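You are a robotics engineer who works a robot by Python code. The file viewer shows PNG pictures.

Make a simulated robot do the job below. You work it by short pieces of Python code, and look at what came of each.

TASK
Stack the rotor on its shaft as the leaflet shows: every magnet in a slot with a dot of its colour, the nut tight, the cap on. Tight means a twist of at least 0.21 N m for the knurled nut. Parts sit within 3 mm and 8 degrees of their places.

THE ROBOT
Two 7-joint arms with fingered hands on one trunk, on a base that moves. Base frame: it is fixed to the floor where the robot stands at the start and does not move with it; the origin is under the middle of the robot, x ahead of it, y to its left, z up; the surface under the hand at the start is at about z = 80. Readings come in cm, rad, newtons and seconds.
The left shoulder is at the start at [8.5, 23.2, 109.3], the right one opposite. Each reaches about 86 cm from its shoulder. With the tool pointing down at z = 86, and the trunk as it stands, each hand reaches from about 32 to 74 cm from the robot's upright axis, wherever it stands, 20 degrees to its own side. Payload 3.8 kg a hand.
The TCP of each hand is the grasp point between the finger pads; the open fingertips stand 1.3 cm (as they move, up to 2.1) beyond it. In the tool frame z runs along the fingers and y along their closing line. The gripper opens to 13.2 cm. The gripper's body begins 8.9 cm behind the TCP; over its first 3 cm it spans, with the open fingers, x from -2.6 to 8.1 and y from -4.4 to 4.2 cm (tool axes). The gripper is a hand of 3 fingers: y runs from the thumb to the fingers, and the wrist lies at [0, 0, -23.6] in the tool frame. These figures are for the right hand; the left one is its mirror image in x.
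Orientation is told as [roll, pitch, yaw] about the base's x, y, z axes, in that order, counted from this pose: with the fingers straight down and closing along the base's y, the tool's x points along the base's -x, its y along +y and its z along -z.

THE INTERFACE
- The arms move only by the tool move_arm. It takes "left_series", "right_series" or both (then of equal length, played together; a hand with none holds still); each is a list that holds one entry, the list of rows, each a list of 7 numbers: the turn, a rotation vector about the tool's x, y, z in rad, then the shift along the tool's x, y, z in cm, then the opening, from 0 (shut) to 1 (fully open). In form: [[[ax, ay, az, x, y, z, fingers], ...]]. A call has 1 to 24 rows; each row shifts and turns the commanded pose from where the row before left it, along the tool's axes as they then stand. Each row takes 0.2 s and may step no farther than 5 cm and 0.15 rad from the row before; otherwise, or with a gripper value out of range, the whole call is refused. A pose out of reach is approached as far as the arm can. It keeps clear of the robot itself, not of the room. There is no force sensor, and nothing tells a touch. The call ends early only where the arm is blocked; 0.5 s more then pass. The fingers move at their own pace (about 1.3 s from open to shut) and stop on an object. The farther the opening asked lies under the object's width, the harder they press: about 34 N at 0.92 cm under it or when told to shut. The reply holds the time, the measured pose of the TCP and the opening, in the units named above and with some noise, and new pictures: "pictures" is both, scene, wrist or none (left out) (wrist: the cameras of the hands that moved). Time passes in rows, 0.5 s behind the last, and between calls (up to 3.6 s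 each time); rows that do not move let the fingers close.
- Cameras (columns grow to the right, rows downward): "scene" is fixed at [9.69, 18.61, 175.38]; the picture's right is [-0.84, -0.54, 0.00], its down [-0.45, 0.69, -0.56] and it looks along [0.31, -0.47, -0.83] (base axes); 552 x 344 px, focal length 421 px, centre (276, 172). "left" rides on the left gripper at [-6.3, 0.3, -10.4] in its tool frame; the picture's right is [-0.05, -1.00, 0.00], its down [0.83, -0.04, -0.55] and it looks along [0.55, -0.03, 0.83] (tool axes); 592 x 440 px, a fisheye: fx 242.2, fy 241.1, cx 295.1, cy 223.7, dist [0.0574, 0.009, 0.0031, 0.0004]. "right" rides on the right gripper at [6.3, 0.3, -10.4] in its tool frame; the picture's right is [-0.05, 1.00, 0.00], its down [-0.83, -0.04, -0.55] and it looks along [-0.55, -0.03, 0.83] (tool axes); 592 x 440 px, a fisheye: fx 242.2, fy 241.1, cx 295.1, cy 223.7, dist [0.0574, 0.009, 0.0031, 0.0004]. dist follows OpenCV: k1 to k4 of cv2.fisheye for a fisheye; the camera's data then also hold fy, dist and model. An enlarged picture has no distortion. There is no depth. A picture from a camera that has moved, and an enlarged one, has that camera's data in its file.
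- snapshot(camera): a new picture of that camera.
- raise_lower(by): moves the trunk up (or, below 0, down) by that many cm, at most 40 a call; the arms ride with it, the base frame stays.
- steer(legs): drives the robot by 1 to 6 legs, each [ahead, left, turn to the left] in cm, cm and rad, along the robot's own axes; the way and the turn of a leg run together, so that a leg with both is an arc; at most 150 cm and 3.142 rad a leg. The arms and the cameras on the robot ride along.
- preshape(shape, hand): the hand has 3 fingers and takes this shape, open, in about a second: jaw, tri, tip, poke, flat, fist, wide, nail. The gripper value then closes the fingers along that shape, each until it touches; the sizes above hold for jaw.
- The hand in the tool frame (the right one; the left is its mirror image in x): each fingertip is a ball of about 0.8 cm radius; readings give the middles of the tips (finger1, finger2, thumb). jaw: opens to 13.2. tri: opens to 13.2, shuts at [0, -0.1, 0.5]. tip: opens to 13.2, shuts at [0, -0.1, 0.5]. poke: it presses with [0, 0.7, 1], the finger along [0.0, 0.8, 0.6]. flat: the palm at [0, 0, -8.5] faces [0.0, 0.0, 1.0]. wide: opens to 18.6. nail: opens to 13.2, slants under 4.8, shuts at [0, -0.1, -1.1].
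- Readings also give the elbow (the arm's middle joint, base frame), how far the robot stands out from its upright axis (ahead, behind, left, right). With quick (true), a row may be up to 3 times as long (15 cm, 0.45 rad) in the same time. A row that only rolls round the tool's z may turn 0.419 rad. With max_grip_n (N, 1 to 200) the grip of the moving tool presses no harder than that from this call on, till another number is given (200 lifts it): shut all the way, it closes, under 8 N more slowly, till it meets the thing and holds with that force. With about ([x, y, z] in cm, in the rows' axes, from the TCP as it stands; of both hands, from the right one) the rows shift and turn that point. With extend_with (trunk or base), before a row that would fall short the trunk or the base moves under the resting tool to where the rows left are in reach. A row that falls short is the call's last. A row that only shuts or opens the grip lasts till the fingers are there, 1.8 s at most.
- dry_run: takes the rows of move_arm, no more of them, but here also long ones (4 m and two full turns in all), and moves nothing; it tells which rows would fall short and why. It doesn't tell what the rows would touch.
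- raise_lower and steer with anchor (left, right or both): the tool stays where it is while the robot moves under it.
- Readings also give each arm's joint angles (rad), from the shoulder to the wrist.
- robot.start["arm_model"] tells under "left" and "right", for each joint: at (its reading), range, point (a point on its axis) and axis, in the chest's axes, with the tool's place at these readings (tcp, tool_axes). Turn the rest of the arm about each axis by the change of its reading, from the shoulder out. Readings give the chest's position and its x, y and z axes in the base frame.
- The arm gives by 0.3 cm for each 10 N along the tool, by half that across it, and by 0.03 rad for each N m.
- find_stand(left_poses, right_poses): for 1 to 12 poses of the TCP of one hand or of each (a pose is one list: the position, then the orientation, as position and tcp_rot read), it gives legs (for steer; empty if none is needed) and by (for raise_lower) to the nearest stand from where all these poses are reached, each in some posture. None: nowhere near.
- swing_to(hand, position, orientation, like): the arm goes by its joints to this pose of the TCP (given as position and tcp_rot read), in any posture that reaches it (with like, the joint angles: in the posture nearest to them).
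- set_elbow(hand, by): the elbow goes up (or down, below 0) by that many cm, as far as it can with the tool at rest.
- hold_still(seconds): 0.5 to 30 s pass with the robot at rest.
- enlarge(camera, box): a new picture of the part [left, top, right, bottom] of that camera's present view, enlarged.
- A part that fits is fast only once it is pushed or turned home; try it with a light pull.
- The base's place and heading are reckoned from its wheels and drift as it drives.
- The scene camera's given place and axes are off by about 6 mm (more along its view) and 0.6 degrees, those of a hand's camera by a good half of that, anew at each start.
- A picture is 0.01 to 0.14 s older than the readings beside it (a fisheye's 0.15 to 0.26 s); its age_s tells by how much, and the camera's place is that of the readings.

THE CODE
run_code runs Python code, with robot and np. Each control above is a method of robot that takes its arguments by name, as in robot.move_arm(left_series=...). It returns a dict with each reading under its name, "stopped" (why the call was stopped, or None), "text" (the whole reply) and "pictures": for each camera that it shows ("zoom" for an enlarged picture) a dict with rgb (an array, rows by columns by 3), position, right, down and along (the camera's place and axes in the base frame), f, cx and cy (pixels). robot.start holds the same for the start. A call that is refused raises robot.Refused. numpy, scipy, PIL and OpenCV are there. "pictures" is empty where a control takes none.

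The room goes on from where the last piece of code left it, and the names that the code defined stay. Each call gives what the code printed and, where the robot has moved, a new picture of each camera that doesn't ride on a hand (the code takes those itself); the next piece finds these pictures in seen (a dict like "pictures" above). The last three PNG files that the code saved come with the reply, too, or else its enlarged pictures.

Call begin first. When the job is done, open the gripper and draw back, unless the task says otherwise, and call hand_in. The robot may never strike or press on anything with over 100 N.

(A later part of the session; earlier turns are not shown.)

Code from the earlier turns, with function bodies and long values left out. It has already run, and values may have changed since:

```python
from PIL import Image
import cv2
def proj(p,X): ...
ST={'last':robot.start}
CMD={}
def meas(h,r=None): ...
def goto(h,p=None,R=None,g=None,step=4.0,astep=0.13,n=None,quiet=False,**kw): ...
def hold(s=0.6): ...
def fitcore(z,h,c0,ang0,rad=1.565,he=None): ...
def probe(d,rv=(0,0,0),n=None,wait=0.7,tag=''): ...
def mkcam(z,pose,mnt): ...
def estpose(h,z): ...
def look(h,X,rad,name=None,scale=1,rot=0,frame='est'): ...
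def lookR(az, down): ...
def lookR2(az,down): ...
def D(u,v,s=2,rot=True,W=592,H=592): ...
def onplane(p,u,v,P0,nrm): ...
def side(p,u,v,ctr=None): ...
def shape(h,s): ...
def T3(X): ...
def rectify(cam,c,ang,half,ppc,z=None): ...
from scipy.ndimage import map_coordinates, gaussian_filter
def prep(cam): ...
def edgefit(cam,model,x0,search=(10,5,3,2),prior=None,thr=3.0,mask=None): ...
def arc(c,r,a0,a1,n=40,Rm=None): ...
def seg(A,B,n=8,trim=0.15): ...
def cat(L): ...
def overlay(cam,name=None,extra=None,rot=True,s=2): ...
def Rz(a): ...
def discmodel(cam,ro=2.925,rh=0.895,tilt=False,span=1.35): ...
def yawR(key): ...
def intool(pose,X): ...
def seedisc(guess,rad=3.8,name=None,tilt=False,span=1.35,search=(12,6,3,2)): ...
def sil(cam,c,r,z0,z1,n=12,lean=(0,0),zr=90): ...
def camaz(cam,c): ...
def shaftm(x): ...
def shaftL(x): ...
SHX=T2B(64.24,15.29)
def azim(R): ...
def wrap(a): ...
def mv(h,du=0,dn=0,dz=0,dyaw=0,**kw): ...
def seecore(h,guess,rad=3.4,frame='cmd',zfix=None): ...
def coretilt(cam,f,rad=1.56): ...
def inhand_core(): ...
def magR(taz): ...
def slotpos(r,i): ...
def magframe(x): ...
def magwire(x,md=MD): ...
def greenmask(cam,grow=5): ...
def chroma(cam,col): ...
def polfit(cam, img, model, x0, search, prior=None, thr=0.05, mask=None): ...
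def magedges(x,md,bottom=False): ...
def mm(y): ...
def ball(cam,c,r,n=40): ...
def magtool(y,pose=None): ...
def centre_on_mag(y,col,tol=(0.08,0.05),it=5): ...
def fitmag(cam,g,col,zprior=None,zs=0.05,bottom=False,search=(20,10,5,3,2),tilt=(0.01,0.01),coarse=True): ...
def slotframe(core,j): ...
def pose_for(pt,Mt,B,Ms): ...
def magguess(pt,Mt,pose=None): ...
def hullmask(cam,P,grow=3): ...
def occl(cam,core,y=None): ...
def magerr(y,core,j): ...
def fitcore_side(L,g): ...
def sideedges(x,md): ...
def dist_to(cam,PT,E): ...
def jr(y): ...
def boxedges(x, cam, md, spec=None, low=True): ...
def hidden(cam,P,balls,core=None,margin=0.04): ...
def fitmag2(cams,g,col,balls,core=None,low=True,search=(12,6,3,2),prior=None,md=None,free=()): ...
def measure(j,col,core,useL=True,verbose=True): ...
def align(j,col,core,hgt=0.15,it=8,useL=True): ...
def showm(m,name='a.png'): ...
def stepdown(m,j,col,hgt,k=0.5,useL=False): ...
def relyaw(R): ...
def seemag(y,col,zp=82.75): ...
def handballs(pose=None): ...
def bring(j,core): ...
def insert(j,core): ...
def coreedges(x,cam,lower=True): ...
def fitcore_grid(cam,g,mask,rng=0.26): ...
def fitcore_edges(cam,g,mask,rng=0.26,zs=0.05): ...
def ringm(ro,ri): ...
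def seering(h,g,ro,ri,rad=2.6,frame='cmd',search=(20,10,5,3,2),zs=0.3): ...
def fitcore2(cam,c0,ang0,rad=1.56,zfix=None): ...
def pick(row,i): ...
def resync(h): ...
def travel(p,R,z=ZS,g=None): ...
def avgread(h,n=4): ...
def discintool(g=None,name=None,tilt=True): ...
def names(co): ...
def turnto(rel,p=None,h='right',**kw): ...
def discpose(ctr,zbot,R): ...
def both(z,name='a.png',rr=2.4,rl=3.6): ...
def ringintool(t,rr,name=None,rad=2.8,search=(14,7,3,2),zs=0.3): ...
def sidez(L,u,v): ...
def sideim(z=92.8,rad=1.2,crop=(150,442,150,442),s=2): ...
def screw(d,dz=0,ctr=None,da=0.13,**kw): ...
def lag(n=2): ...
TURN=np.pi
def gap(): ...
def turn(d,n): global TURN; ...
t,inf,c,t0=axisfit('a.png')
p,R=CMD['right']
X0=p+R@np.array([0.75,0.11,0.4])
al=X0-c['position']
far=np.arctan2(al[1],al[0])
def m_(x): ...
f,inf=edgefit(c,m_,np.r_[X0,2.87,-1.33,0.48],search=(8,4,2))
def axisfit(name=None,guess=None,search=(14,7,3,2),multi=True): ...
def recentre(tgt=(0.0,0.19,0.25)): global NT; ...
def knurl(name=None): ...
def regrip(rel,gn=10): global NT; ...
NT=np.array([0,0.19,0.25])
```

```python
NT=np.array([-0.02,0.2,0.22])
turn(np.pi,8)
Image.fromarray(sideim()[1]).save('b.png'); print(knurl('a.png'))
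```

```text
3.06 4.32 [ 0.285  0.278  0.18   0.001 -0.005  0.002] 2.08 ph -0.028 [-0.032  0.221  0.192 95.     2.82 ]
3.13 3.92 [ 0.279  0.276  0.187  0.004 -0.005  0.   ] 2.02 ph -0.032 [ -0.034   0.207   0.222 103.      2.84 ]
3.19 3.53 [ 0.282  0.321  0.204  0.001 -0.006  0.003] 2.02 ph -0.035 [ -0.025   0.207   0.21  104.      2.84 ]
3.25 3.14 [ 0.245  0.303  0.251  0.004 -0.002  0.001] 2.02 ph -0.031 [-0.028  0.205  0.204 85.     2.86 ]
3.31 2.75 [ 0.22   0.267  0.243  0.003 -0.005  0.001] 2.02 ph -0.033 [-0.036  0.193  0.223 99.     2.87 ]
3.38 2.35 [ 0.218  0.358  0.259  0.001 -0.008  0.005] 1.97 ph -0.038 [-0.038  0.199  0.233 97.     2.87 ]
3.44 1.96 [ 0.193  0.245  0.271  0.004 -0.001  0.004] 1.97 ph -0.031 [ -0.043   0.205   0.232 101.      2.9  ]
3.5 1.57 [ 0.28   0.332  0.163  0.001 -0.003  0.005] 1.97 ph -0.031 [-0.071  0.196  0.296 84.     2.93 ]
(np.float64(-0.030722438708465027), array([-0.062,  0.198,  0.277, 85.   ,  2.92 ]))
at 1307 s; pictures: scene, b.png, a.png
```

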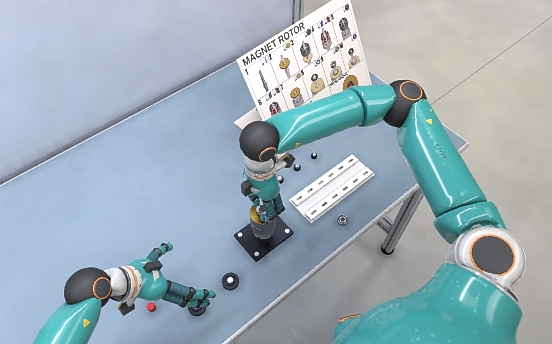

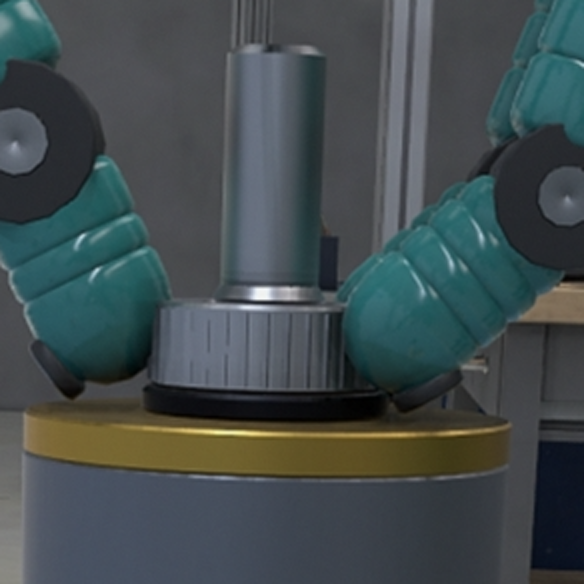

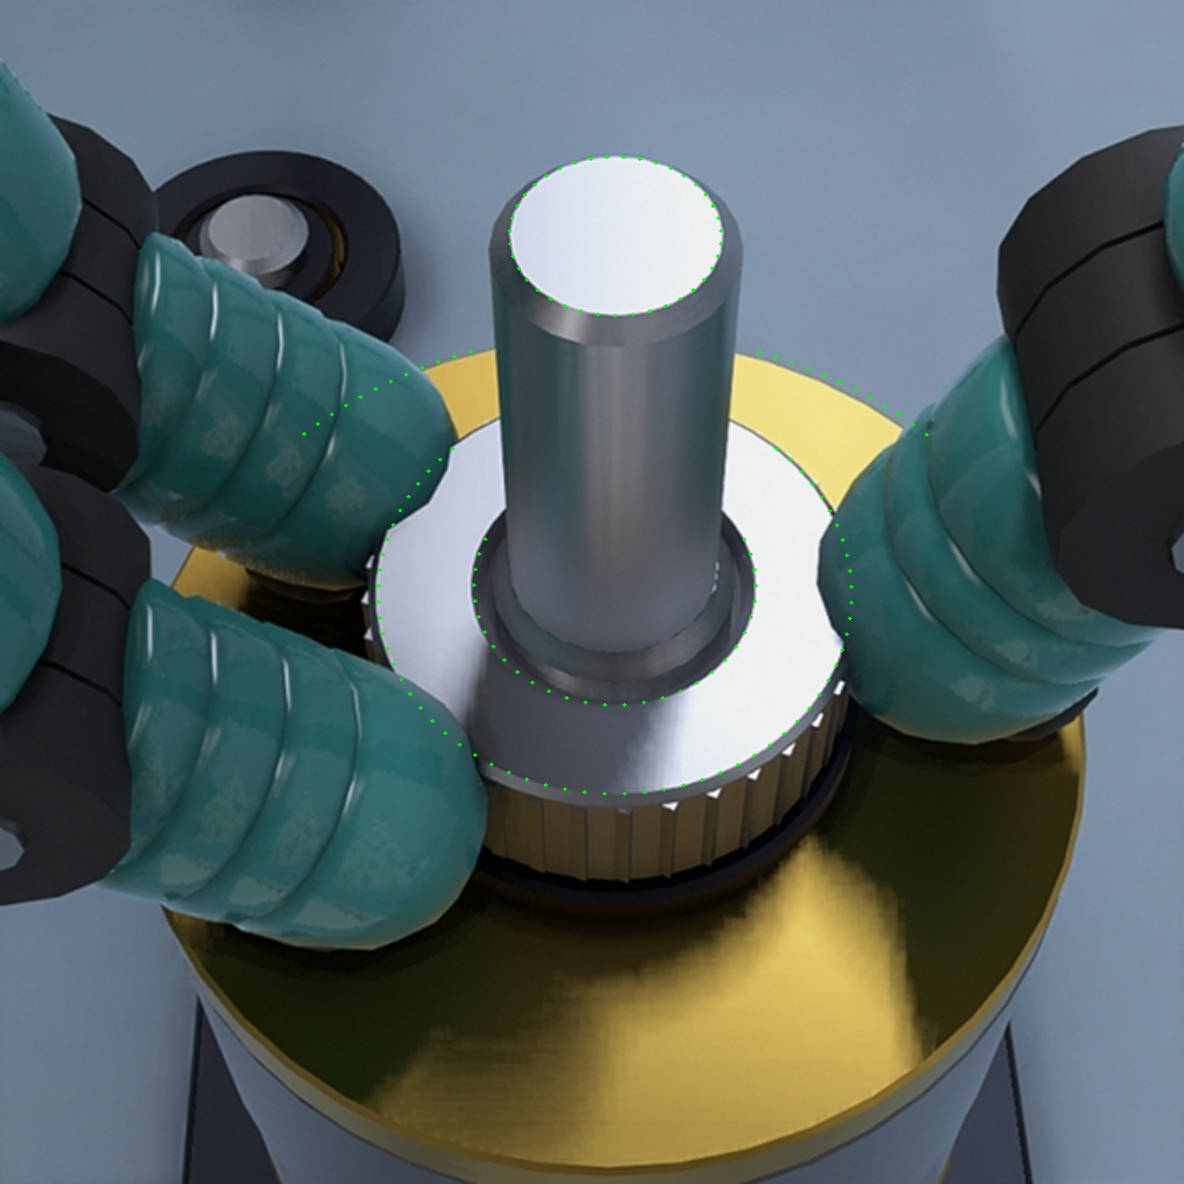

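```python
def creep(step,n,ph0,thr=0.03):
    global TURN
    for k in range(n):
        ok=screw(-step); TURN+=step; e=lag(); ph,t=knurl(); dp=wrap(36*(ph-ph0))/36
        print(round(TURN/2/np.pi,3),round(relyaw(CMD['right'][1]),2),e,ST['last']['right_width'],'dph %.3f'%dp,t)
        if abs(dp)>thr or not ok or e[5]>0.015: break
    return ph
NT=np.array([0,0.19,0.25]); regrip(4.71); NT=np.array([-0.02,0.2,0.22]); ph0,_=knurl()
creep(0.26,12,ph0)
Image.fromarray(sideim()[1]).save('b.png'); print(knurl('a.png'))
```

```text
centre [0.006 0.14  0.189] {'med': 0.22, 'inl': 117, 'n': 154, 'tip': np.float64(2.87)}
  centre [-0.008  0.136  0.305] {'med': 0.22, 'inl': 118, 'n': 154, 'tip': np.float64(2.87)}
regrip [ 0.258  0.246  0.333  0.004 -0.001  0.001] [ 0.228  0.256  0.318  0.002 -0.001  0.001] 1.99 [[1.21, 1.79, 0.47], [-1.23, 1.8, 0.47], [-0.02, -1.84, 0.43]] ph -0.014 [-0.003  0.206  0.267 87.     2.87 ]
3.541 4.45 [ 0.286  0.446  0.348  0.002 -0.     0.004] 2.0 dph 0.003 [ -0.018   0.21    0.262 100.      2.87 ]
3.583 4.19 [0.274 0.435 0.343 0.    0.    0.001] 2.0 dph 0.002 [ -0.02    0.212   0.264 100.      2.88 ]
3.624 3.93 [ 0.444  0.359  0.153 -0.003  0.001  0.004] 2.0 dph 0.015 [ -0.028   0.216   0.284 100.      2.87 ]
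3.666 3.67 [ 0.403  0.326  0.128 -0.     0.001  0.002] 2.0 dph 0.003 [ -0.025   0.217   0.267 103.      2.89 ]
3.707 3.41 [0.366 0.296 0.123 0.    0.003 0.003] 2.0 dph 0.019 [ -0.024   0.216   0.284 104.      2.91 ]
3.748 3.15 [ 0.266  0.415  0.268 -0.001 -0.003  0.003] 2.0 dph 0.019 [ -0.026   0.257   0.302 100.      2.89 ]
3.79 2.89 [ 0.441  0.356  0.218 -0.002 -0.001  0.006] 2.0 dph 0.037 [ -0.027   0.278   0.276 104.      2.9  ]
(np.float64(0.020747462759909165), array([ -0.026,   0.278,   0.273, 105.   ,   2.89 ]))
at 1334 s; pictures: scene, b.png, a.png
```

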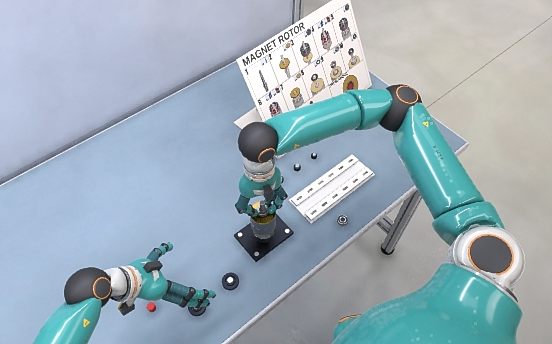

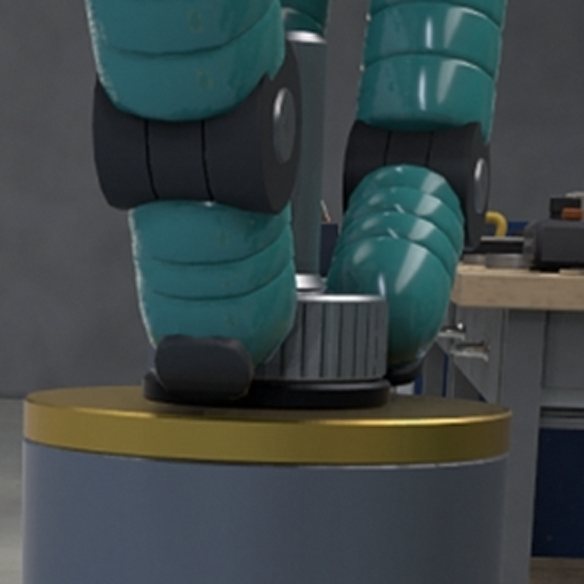

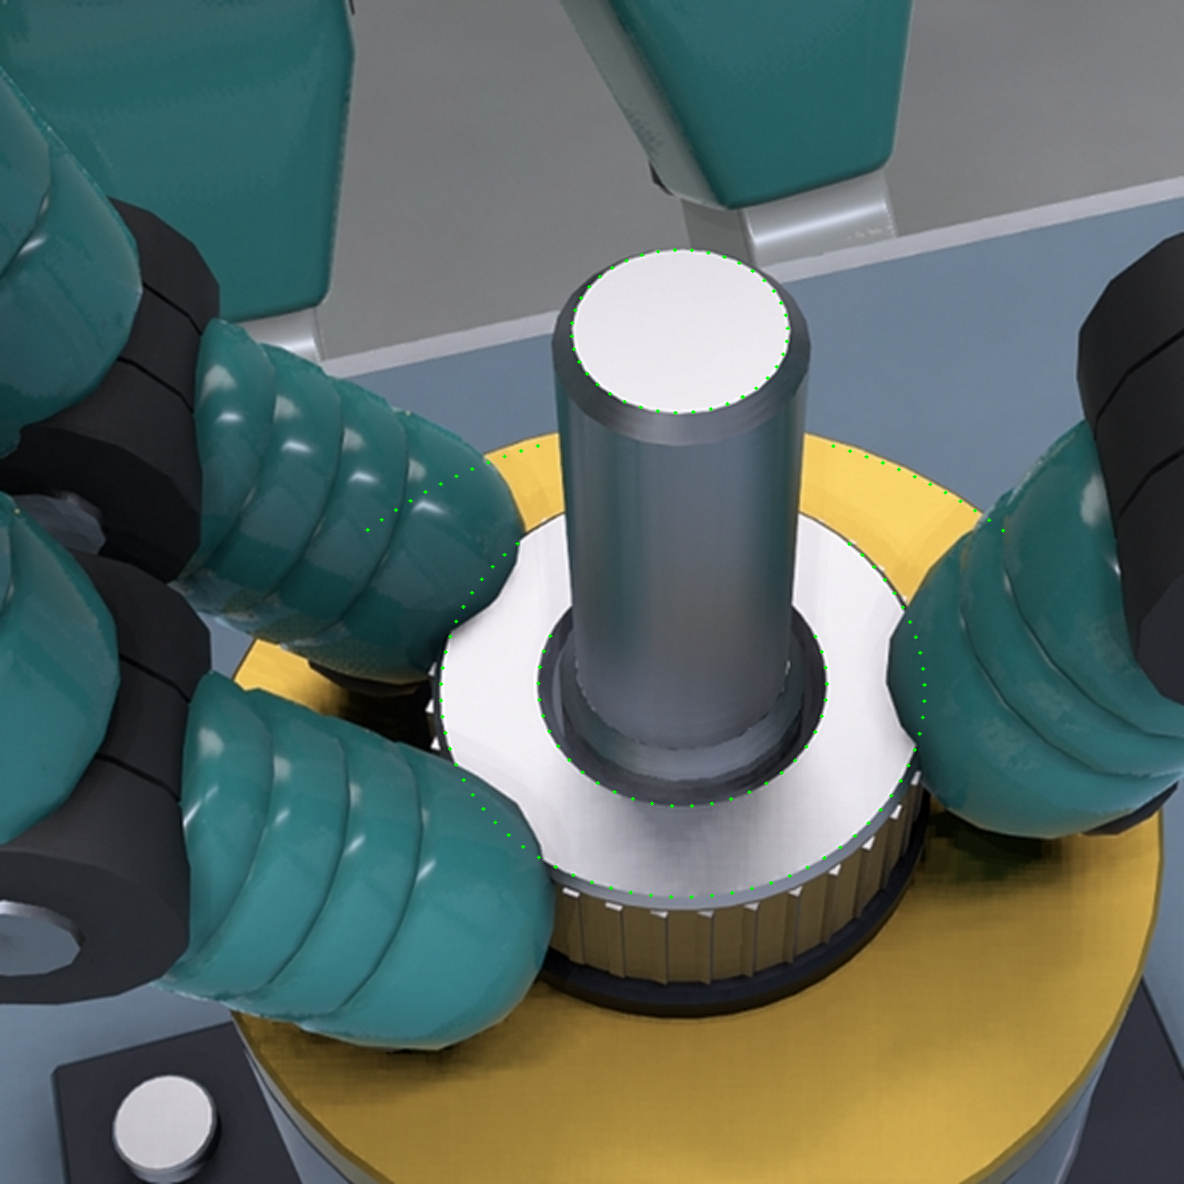

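```python
LOG=[]
def fine(step,n,stop=None):
    global TURN
    ph,t=knurl(); slip=0
    for k in range(n):
        ok=screw(-step); TURN+=step; e=lag(); p2,t=knurl(); ds=wrap(36*(p2-ph)-18*step)/36+step/2; slip+=ds; ph=p2
        LOG.append((TURN,e[5],slip))
        print('%.3f rel %.2f'%(TURN/2/np.pi,relyaw(CMD['right'][1])),'lag %.4f'%e[5],e[:3],ST['last']['right_width'],'ds %.3f slip %.3f'%(ds,slip),t[:4])
        if not ok or (stop and slip>stop): break
fine(0.07,14,stop=0.2)
print(ST['last']['right_fingertips']); knurl('a.png')
```

```text
3.801 rel 2.82 lag 0.0075 [0.385 0.395 0.213] 2.0 ds 0.008 slip 0.008 [ -0.024   0.274   0.298 113.   ]
3.812 rel 2.75 lag 0.0045 [0.445 0.405 0.213] 2.0 ds 0.001 slip 0.009 [ -0.029   0.284   0.29  110.   ]
3.823 rel 2.68 lag 0.0075 [0.435 0.38  0.213] 2.0 ds 0.007 slip 0.016 [-0.023  0.282  0.282 85.   ]
3.834 rel 2.61 lag 0.0025 [0.401 0.366 0.213] 2.0 ds 0.003 slip 0.019 [ -0.036   0.279   0.308 102.   ]
3.845 rel 2.54 lag 0.0025 [0.383 0.403 0.213] 1.98 ds 0.008 slip 0.027 [ -0.019   0.284   0.294 104.   ]
3.857 rel 2.47 lag 0.0035 [0.386 0.36  0.208] 1.99 ds 0.014 slip 0.042 [ -0.015   0.287   0.275 109.   ]
3.868 rel 2.40 lag 0.0005 [0.22  0.297 0.213] 1.99 ds 0.008 slip 0.050 [ -0.016   0.281   0.275 117.   ]
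3.879 rel 2.33 lag 0.0040 [0.225 0.33  0.213] 1.99 ds 0.002 slip 0.052 [  0.001   0.284   0.275 105.   ]
3.890 rel 2.26 lag 0.0025 [0.19  0.344 0.213] 1.99 ds 0.013 slip 0.065 [  0.014   0.278   0.271 105.   ]
3.901 rel 2.19 lag 0.0055 [0.287 0.317 0.183] 1.99 ds 0.008 slip 0.073 [  0.002   0.279   0.279 111.   ]
3.912 rel 2.12 lag 0.0095 [0.384 0.381 0.153] 1.99 ds 0.008 slip 0.081 [  0.019   0.288   0.27  108.   ]
3.923 rel 2.05 lag -0.0005 [0.393 0.41  0.143] 1.99 ds 0.009 slip 0.090 [  0.021   0.287   0.273 102.   ]
3.934 rel 1.98 lag 0.0095 [0.382 0.354 0.148] 1.99 ds -0.001 slip 0.089 [  0.015   0.287   0.262 106.   ]
3.946 rel 1.91 lag 0.0070 [0.383 0.378 0.143] 1.99 ds 0.031 slip 0.120 [ 0.006  0.292  0.272 94.   ]
[[1.21, 1.79, 0.47], [-1.22, 1.93, 0.51], [-0.02, -1.84, 0.43]]
at 1356 s; pictures: scene, a.png
```

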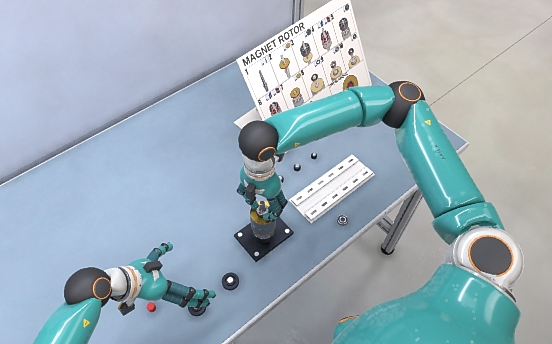

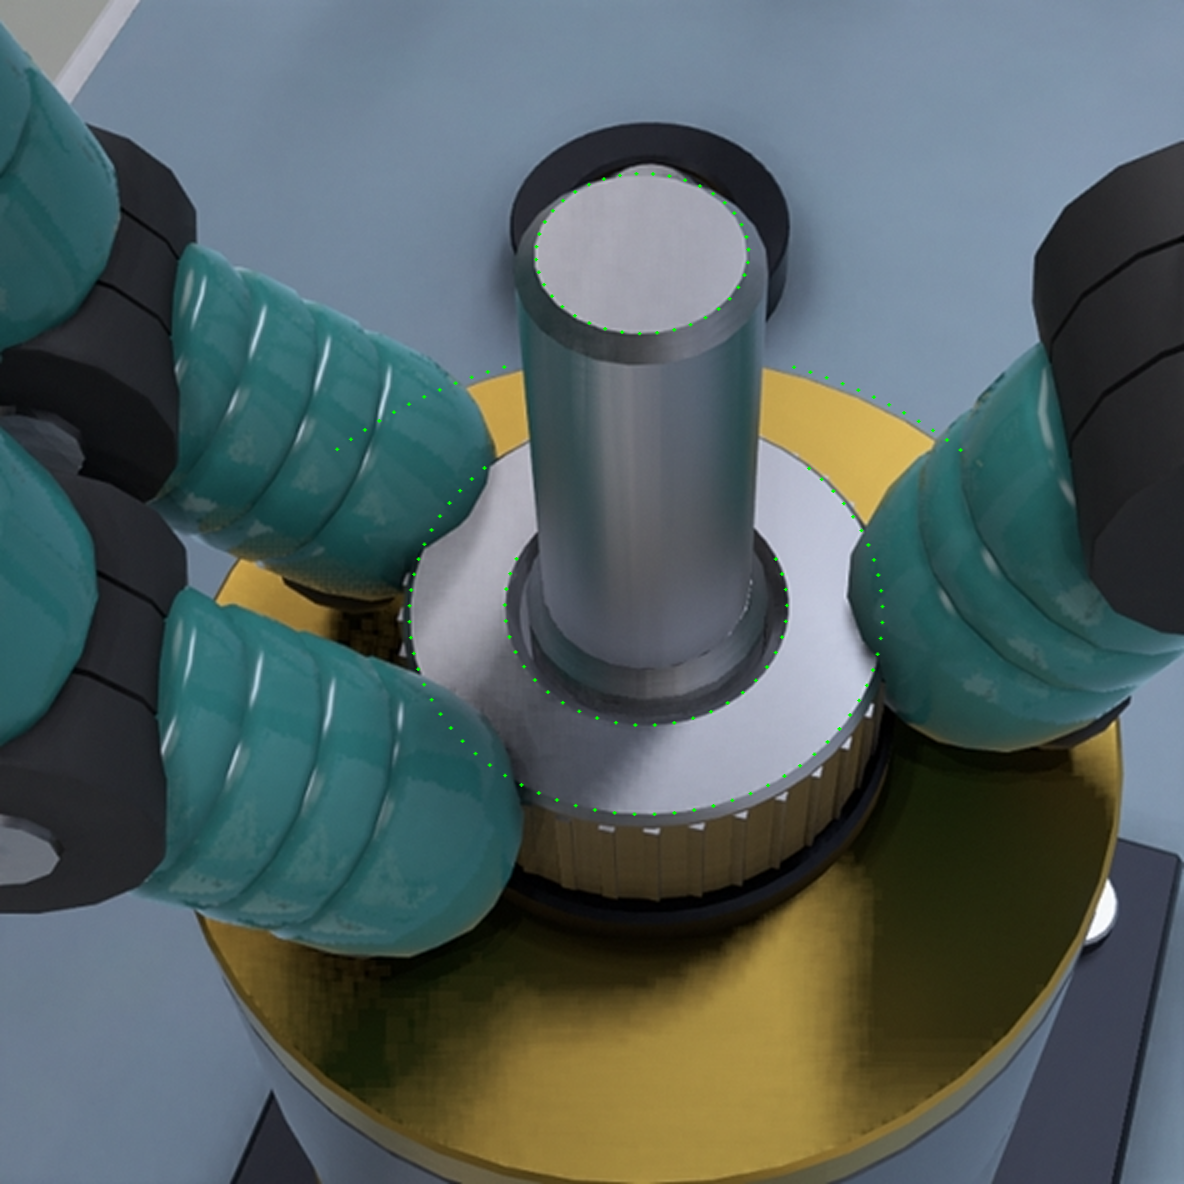

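```python
NT=np.array([0.0,0.27,0.27])
fine(0.07,18,stop=0.35)
print(ST['last']['right_fingertips']); knurl('a.png'); Image.fromarray(sideim()[1]).save('b.png')
```

```text
3.957 rel 1.84 lag 0.0055 [0.362 0.387 0.143] 1.99 ds 0.010 slip 0.010 [ 0.009  0.281  0.284 77.   ]
3.968 rel 1.77 lag 0.0025 [0.384 0.426 0.143] 1.99 ds 0.010 slip 0.020 [ 0.015  0.294  0.274 78.   ]
3.979 rel 1.70 lag 0.0025 [0.246 0.305 0.213] 1.97 ds 0.031 slip 0.051 [-0.05   0.274  0.274 75.   ]
3.990 rel 1.63 lag 0.0045 [0.25  0.348 0.233] 1.97 ds 0.024 slip 0.076 [-0.053  0.277  0.304 88.   ]
4.001 rel 1.56 lag 0.0045 [0.281 0.301 0.233] 1.96 ds 0.032 slip 0.107 [-0.084  0.277  0.288 96.   ]
4.012 rel 1.49 lag 0.0055 [0.262 0.419 0.168] 1.96 ds -0.003 slip 0.105 [-0.105  0.27   0.315 97.   ]
4.024 rel 1.42 lag 0.0115 [0.27  0.466 0.173] 1.96 ds 0.021 slip 0.126 [ -0.102   0.267   0.32  100.   ]
4.035 rel 1.35 lag 0.0025 [0.299 0.363 0.468] 1.99 ds 0.083 slip 0.208 [-0.266  0.227  0.728 80.   ]
4.046 rel 1.28 lag 0.0095 [0.299 0.344 0.463] 1.99 ds 0.055 slip 0.263 [-0.303  0.215  0.758 83.   ]
4.057 rel 1.21 lag 0.0025 [0.4   0.469 0.323] 2.03 ds 0.085 slip 0.348 [-0.242  0.233  0.681 80.   ]
4.068 rel 1.14 lag 0.0055 [0.447 0.499 0.368] 1.93 ds 0.056 slip 0.403 [-0.264  0.221  0.781 75.   ]
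[[1.2, 1.58, 0.56], [-1.22, 1.93, 0.51], [0.08, -1.74, 0.38]]
at 1372 s; pictures: scene, a.png, b.png
```

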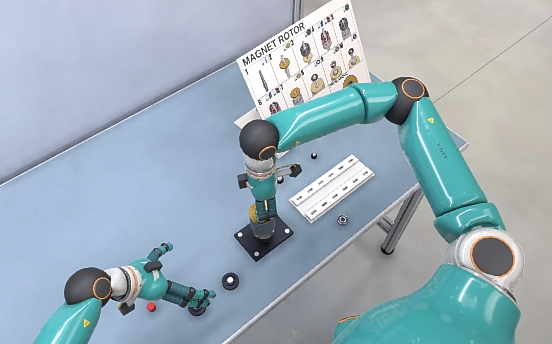

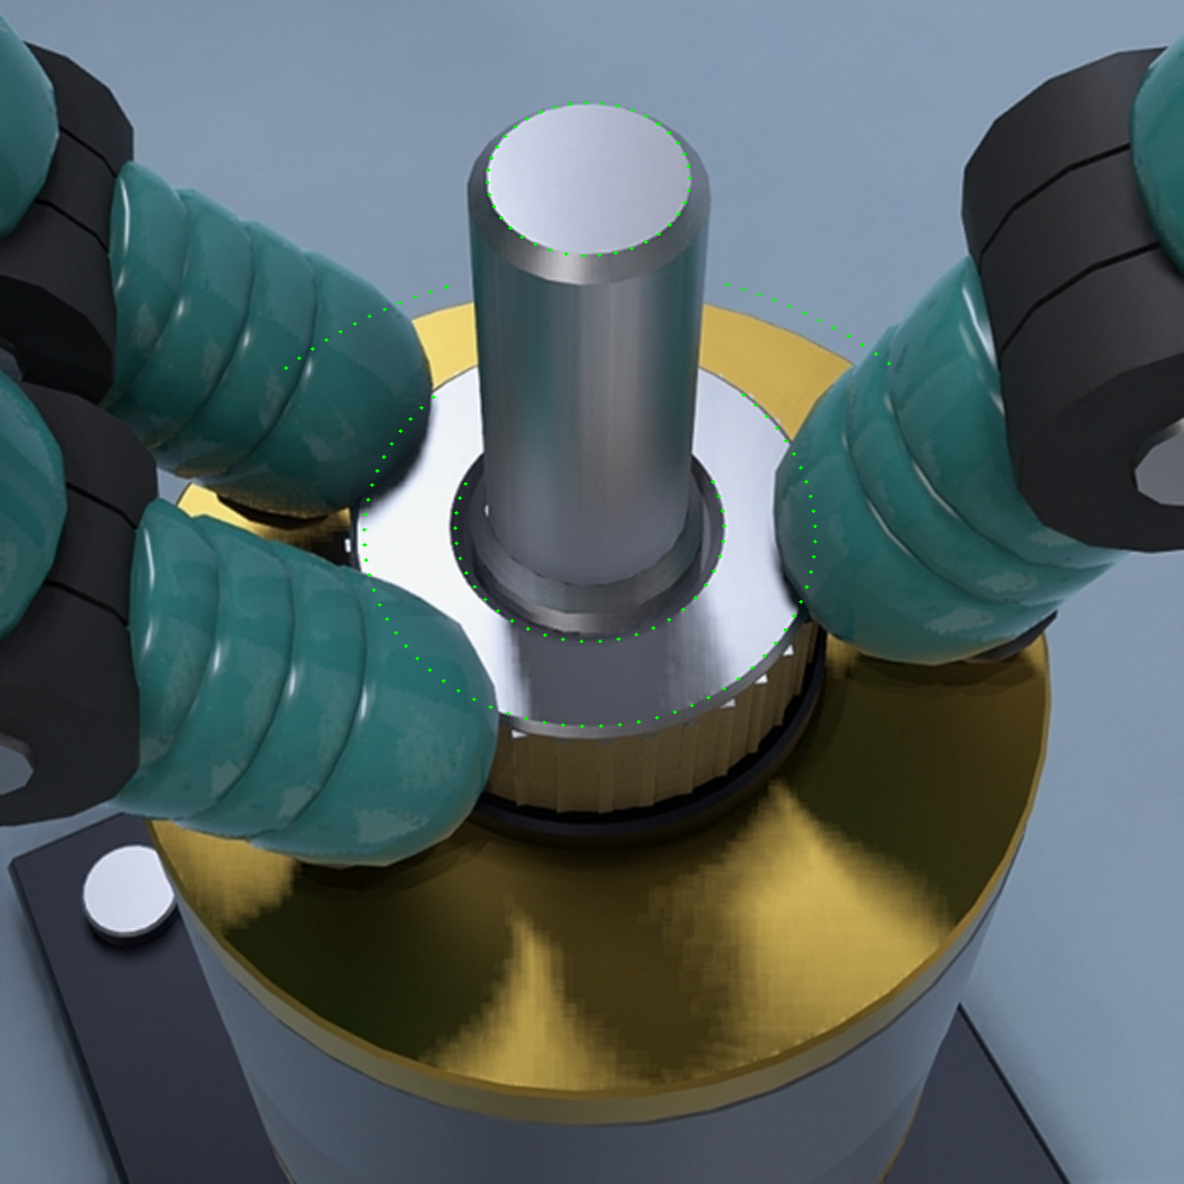

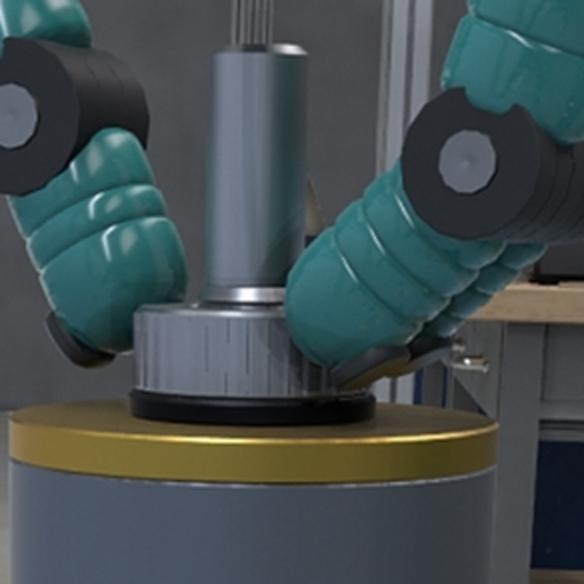

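```python
def recentre(tgt=(0.0,0.2,0.2)):
    global NT
    for it in range(4):
        hold(0.6); t,inf,c=axisfit(); p,R=CMD['right']; d=t-np.array(tgt); print('  centre',t,inf)
        if np.abs(d).max()<0.05 or it==3: break
        assert inf['inl']>70
        goto('right',p+R@d*(0.8 if it else 1),quiet=True)
    NT=t.copy()
goto('right',g=0.31,quiet=True); hold(0.6); print(resync('right')); recentre((0,0.2,0.35))
NT=np.array([0,0.2,0.2]); regrip(5.0,gn=25)
Image.fromarray(sideim()[1]).save('b.png'); print(ST['last']['text'][:300])
```

```text
(array([0.402, 0.279, 0.153]), array([ 0.002, -0.003,  0.001]))
  centre [0.183 0.302 0.296] {'med': 0.25, 'inl': 126, 'n': 154, 'tip': np.float64(2.92)}
  centre [-0.02   0.253  0.415] {'med': 0.24, 'inl': 129, 'n': 154, 'tip': np.float64(2.93)}
  centre [0.022 0.151 0.297] {'med': 0.25, 'inl': 132, 'n': 154, 'tip': np.float64(2.92)}
  centre [0.02  0.157 0.406] {'med': 0.24, 'inl': 127, 'n': 154, 'tip': np.float64(2.93)}
  centre [-0.146  0.336  0.415] {'med': 0.22, 'inl': 115, 'n': 154, 'tip': np.float64(2.91)}
  centre [0.056 0.192 0.181] {'med': 0.21, 'inl': 118, 'n': 154, 'tip': np.float64(2.92)}
  centre [0.057 0.192 0.181] {'med': 0.25, 'inl': 118, 'n': 154, 'tip': np.float64(2.92)}
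  centre [0.051 0.194 0.184] {'med': 0.24, 'inl': 119, 'n': 154, 'tip': np.float64(2.92)}
regrip [ 0.049  0.193  0.166  0.002 -0.    -0.   ] [ 0.089  0.353  0.011  0.002 -0.    -0.   ] 2.02 [[1.2, 1.73, 0.56], [-1.16, 1.65, 0.49], [0.04, -1.73, 0.36]] ph 0.006 [ 0.078  0.2    0.117 92.     2.91 ]
t: 1394.5
left_position: [44.24, -0.66, 89.98]
left_tcp_rot: [0.0, 0.712, 1.263]
left_width: 13.05
left_shape: jaw
left_fingertips: [[-1.27, 7.38, 0.46], [1.26, 7.37, 0.44], [0.05, -7.51, 0.46]]
left_joint angles: [1.709, 1.454, -1.26, 1.951, -0.958, 0.92, 0.67]
left_elbow: [35.55, 40.58, 111.76]
ri
at 1394 s; pictures: scene, a.png, b.png
```

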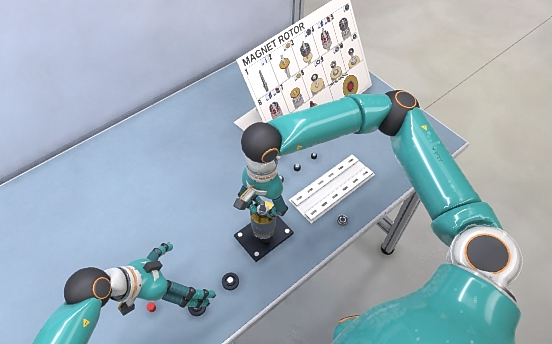

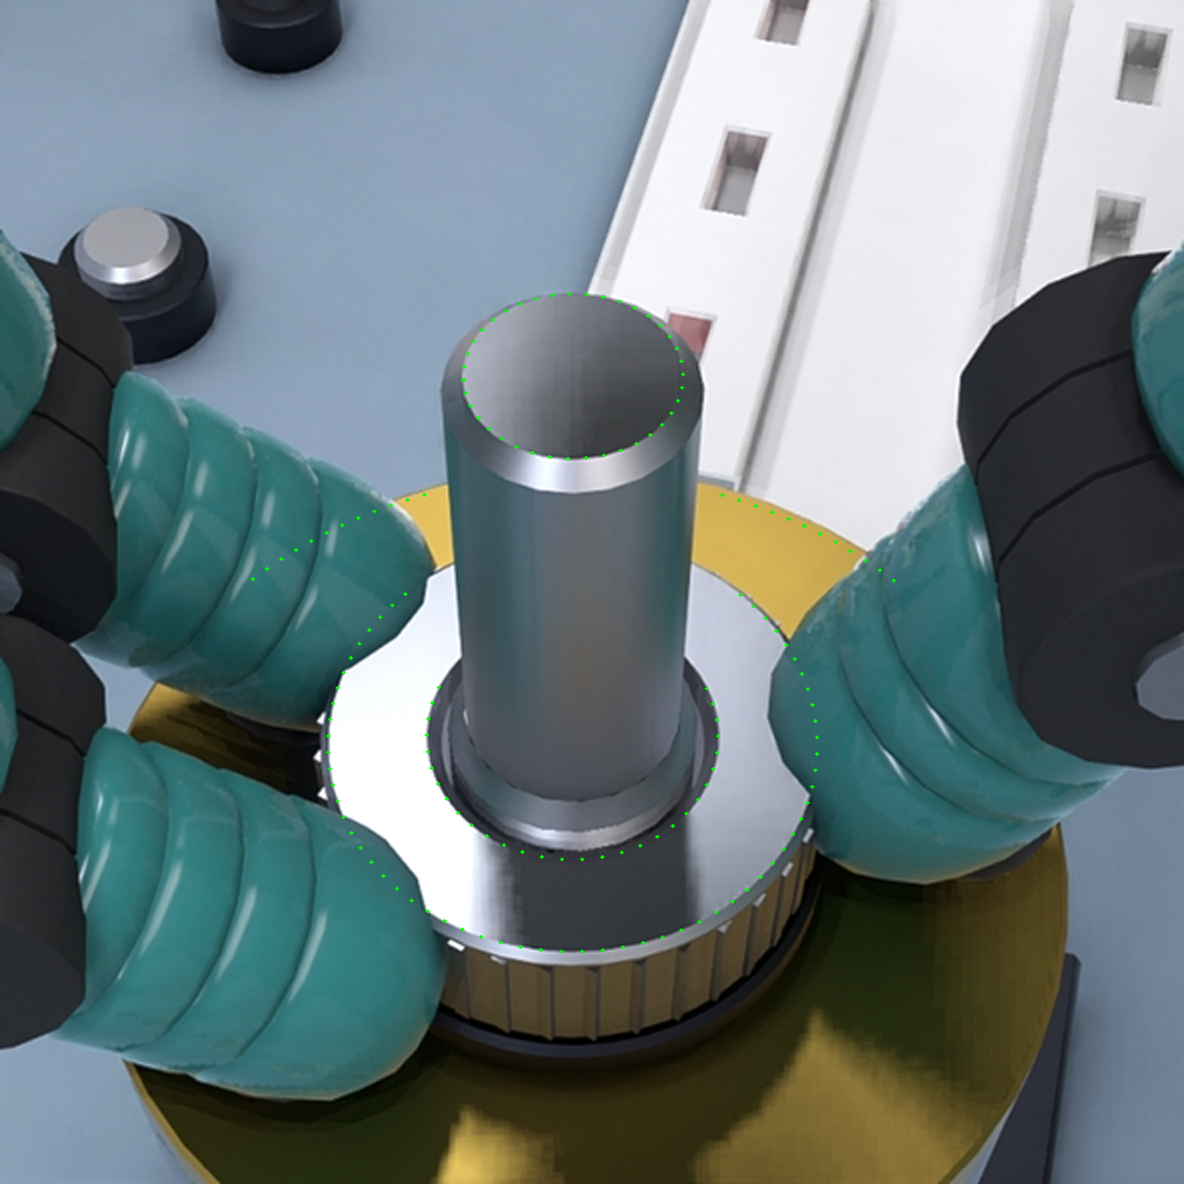

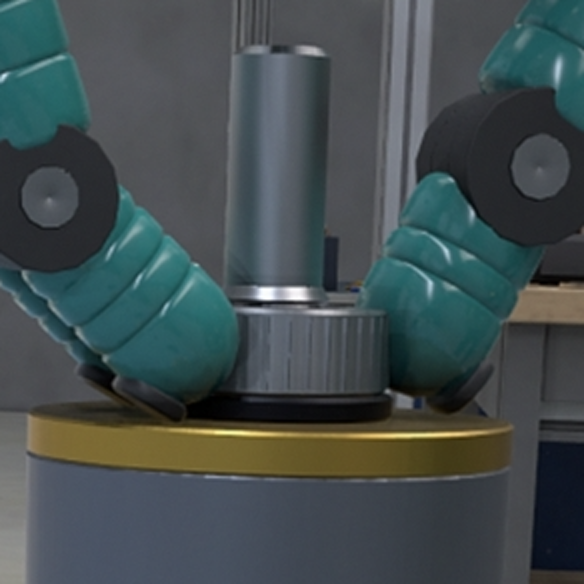

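```python
NT=np.array([0.06,0.2,0.15]); LOG=[]
fine(0.07,12,stop=0.3)
print(ST['last']['right_fingertips']); knurl('a.png'); Image.fromarray(sideim()[1]).save('b.png')
```

```text
4.079 rel 4.93 lag 0.0047 [0.102 0.354 0.001] 2.02 ds 0.017 slip 0.017 [ 0.079  0.204  0.104 91.   ]
4.090 rel 4.86 lag 0.0012 [0.025 0.33  0.126] 2.0 ds 0.021 slip 0.038 [ 0.069  0.202  0.114 76.   ]
4.102 rel 4.79 lag 0.0017 [0.016 0.325 0.111] 2.01 ds 0.036 slip 0.074 [ 0.03   0.2    0.124 93.   ]
4.113 rel 4.72 lag 0.0047 [0.011 0.336 0.141] 2.0 ds 0.038 slip 0.112 [ -0.003   0.201   0.154 102.   ]
4.124 rel 4.65 lag 0.0107 [0.046 0.351 0.131] 2.0 ds 0.005 slip 0.117 [-0.006  0.201  0.136 97.   ]
4.135 rel 4.58 lag 0.0077 [0.044 0.316 0.131] 2.01 ds 0.006 slip 0.123 [-0.003  0.2    0.141 96.   ]
4.146 rel 4.51 lag 0.0117 [0.072 0.262 0.046] 2.01 ds 0.000 slip 0.123 [-0.004  0.204  0.135 97.   ]
4.157 rel 4.44 lag 0.0067 [0.053 0.243 0.061] 2.01 ds 0.007 slip 0.130 [ -0.007   0.2     0.164 106.   ]
4.168 rel 4.37 lag 0.0092 [0.048 0.219 0.071] 2.0 ds -0.002 slip 0.128 [ -0.008   0.195   0.171 110.   ]
4.180 rel 4.30 lag 0.0067 [0.038 0.2   0.071] 2.0 ds 0.003 slip 0.131 [ -0.013   0.186   0.184 109.   ]
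4.191 rel 4.23 lag 0.0047 [0.071 0.217 0.061] 1.99 ds 0.003 slip 0.134 [ -0.02    0.185   0.175 108.   ]
4.202 rel 4.16 lag 0.0107 [0.094 0.215 0.076] 1.97 ds 0.011 slip 0.145 [ -0.013   0.182   0.175 106.   ]
[[1.21, 1.62, 0.55], [-1.16, 1.65, 0.49], [0.04, -1.73, 0.36]]
at 1413 s; pictures: scene, a.png, b.png
```

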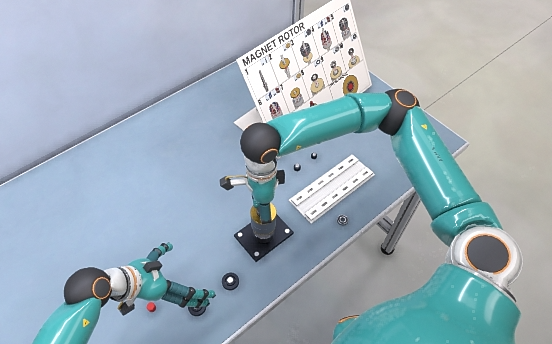

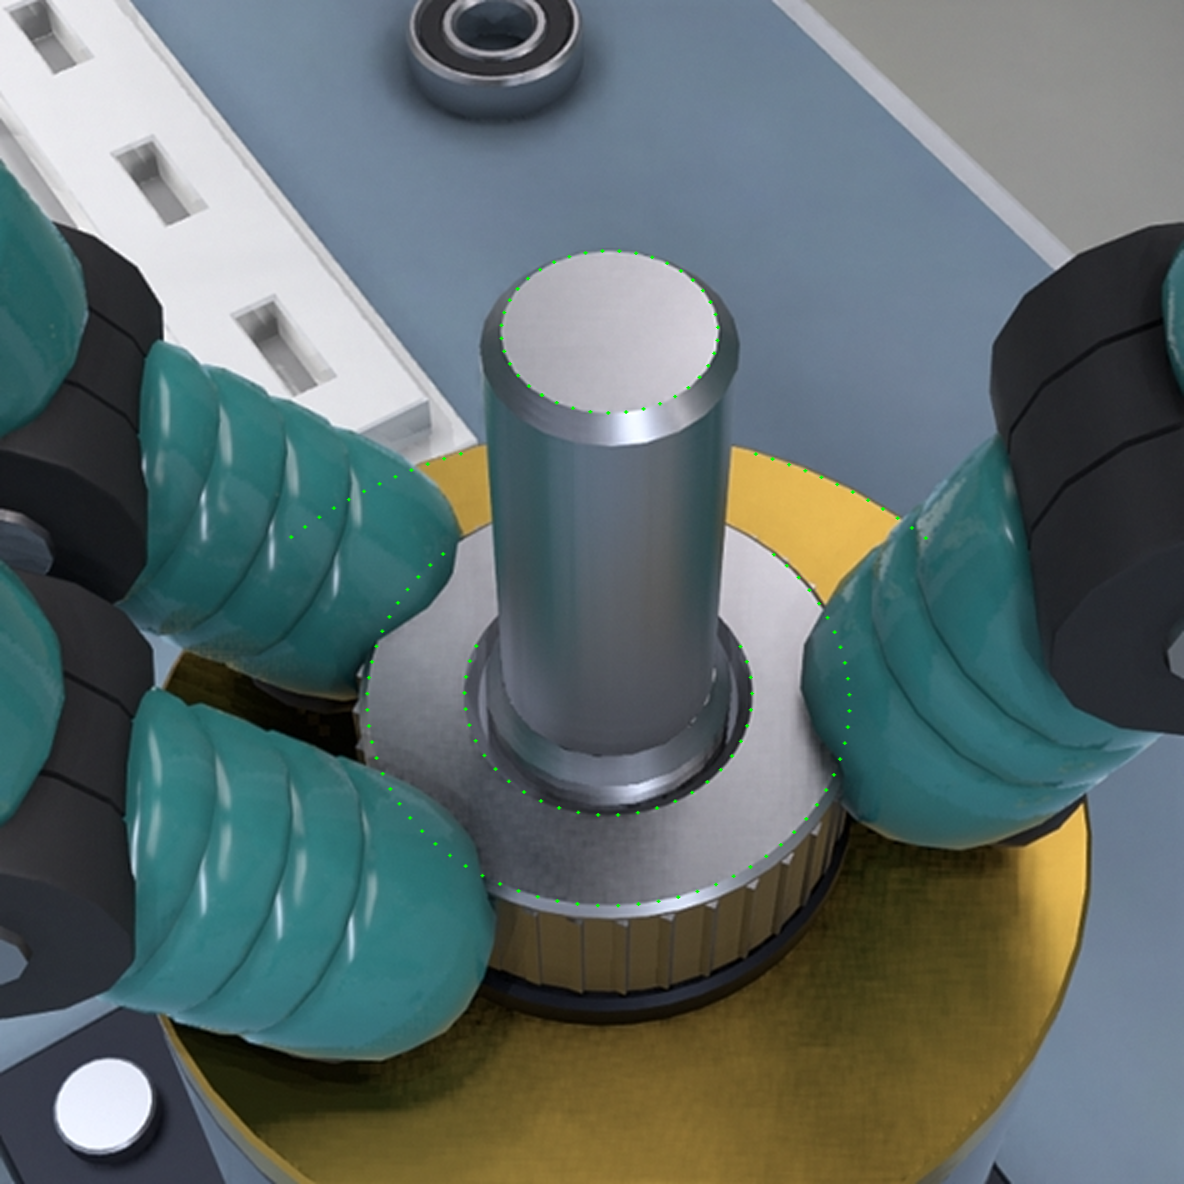

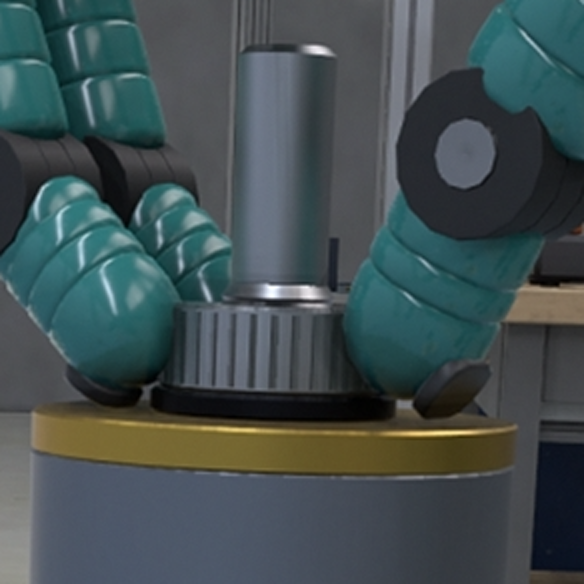

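```python
def baseim():
    L=look('left',np.r_[SHX,83.5],1.0); return cv2.resize(np.asarray(L['rgb']).astype(np.uint8)[::-1,::-1][150:442,150:442],None,fx=2,fy=2,interpolation=cv2.INTER_CUBIC)
b1=baseim(); NT=np.array([0.0,0.19,0.17])
fine(0.07,14,stop=0.2)
print(ST['last']['right_fingertips']); knurl('a.png'); Image.fromarray(np.hstack([b1,baseim(),sideim()[1]])).save('b.png')
```

```text
4.213 rel 4.09 lag 0.0117 [-0.056  0.286  0.111] 1.99 ds 0.041 slip 0.041 [ -0.05    0.172   0.2   105.   ]
4.224 rel 4.02 lag 0.0067 [-0.057  0.279  0.121] 1.99 ds -0.007 slip 0.034 [ -0.048   0.169   0.196 111.   ]
4.235 rel 3.95 lag 0.0077 [-0.029  0.282  0.101] 1.99 ds 0.001 slip 0.035 [ -0.041   0.166   0.166 102.   ]
4.246 rel 3.88 lag 0.0127 [0.08  0.186 0.061] 1.99 ds 0.017 slip 0.052 [ -0.072   0.165   0.157 102.   ]
4.258 rel 3.81 lag 0.0117 [0.047 0.161 0.091] 1.95 ds 0.007 slip 0.059 [ -0.061   0.157   0.194 109.   ]
4.269 rel 3.74 lag 0.0127 [0.025 0.146 0.071] 1.95 ds 0.002 slip 0.061 [ -0.056   0.157   0.176 109.   ]
4.280 rel 3.67 lag 0.0097 [0.012 0.153 0.071] 1.95 ds 0.007 slip 0.068 [ -0.065   0.167   0.182 111.   ]
4.291 rel 3.60 lag 0.0117 [0.019 0.141 0.071] 1.95 ds -0.009 slip 0.059 [ -0.072   0.156   0.208 103.   ]
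4.302 rel 3.53 lag 0.0097 [-0.004  0.129  0.081] 1.9 ds 0.019 slip 0.078 [ -0.06    0.17    0.199 100.   ]
4.313 rel 3.46 lag 0.0117 [0.032 0.148 0.071] 1.89 ds 0.000 slip 0.079 [ -0.054   0.173   0.179 111.   ]
4.324 rel 3.39 lag 0.0055 [0.259 0.229 0.181] 1.88 ds 0.027 slip 0.106 [-0.103  0.171  0.193 94.   ]
4.336 rel 3.32 lag 0.0075 [0.286 0.09  0.131] 1.85 ds 0.068 slip 0.174 [-0.189  0.161  0.188 81.   ]
4.347 rel 3.25 lag 0.0075 [0.283 0.077 0.141] 1.9 ds 0.069 slip 0.243 [-0.203  0.163  0.198 91.   ]
[[1.2, 1.49, 0.47], [-1.16, 1.86, 0.5], [0.07, -1.79, 0.4]]
at 1433 s; pictures: scene, a.png, b.png
```

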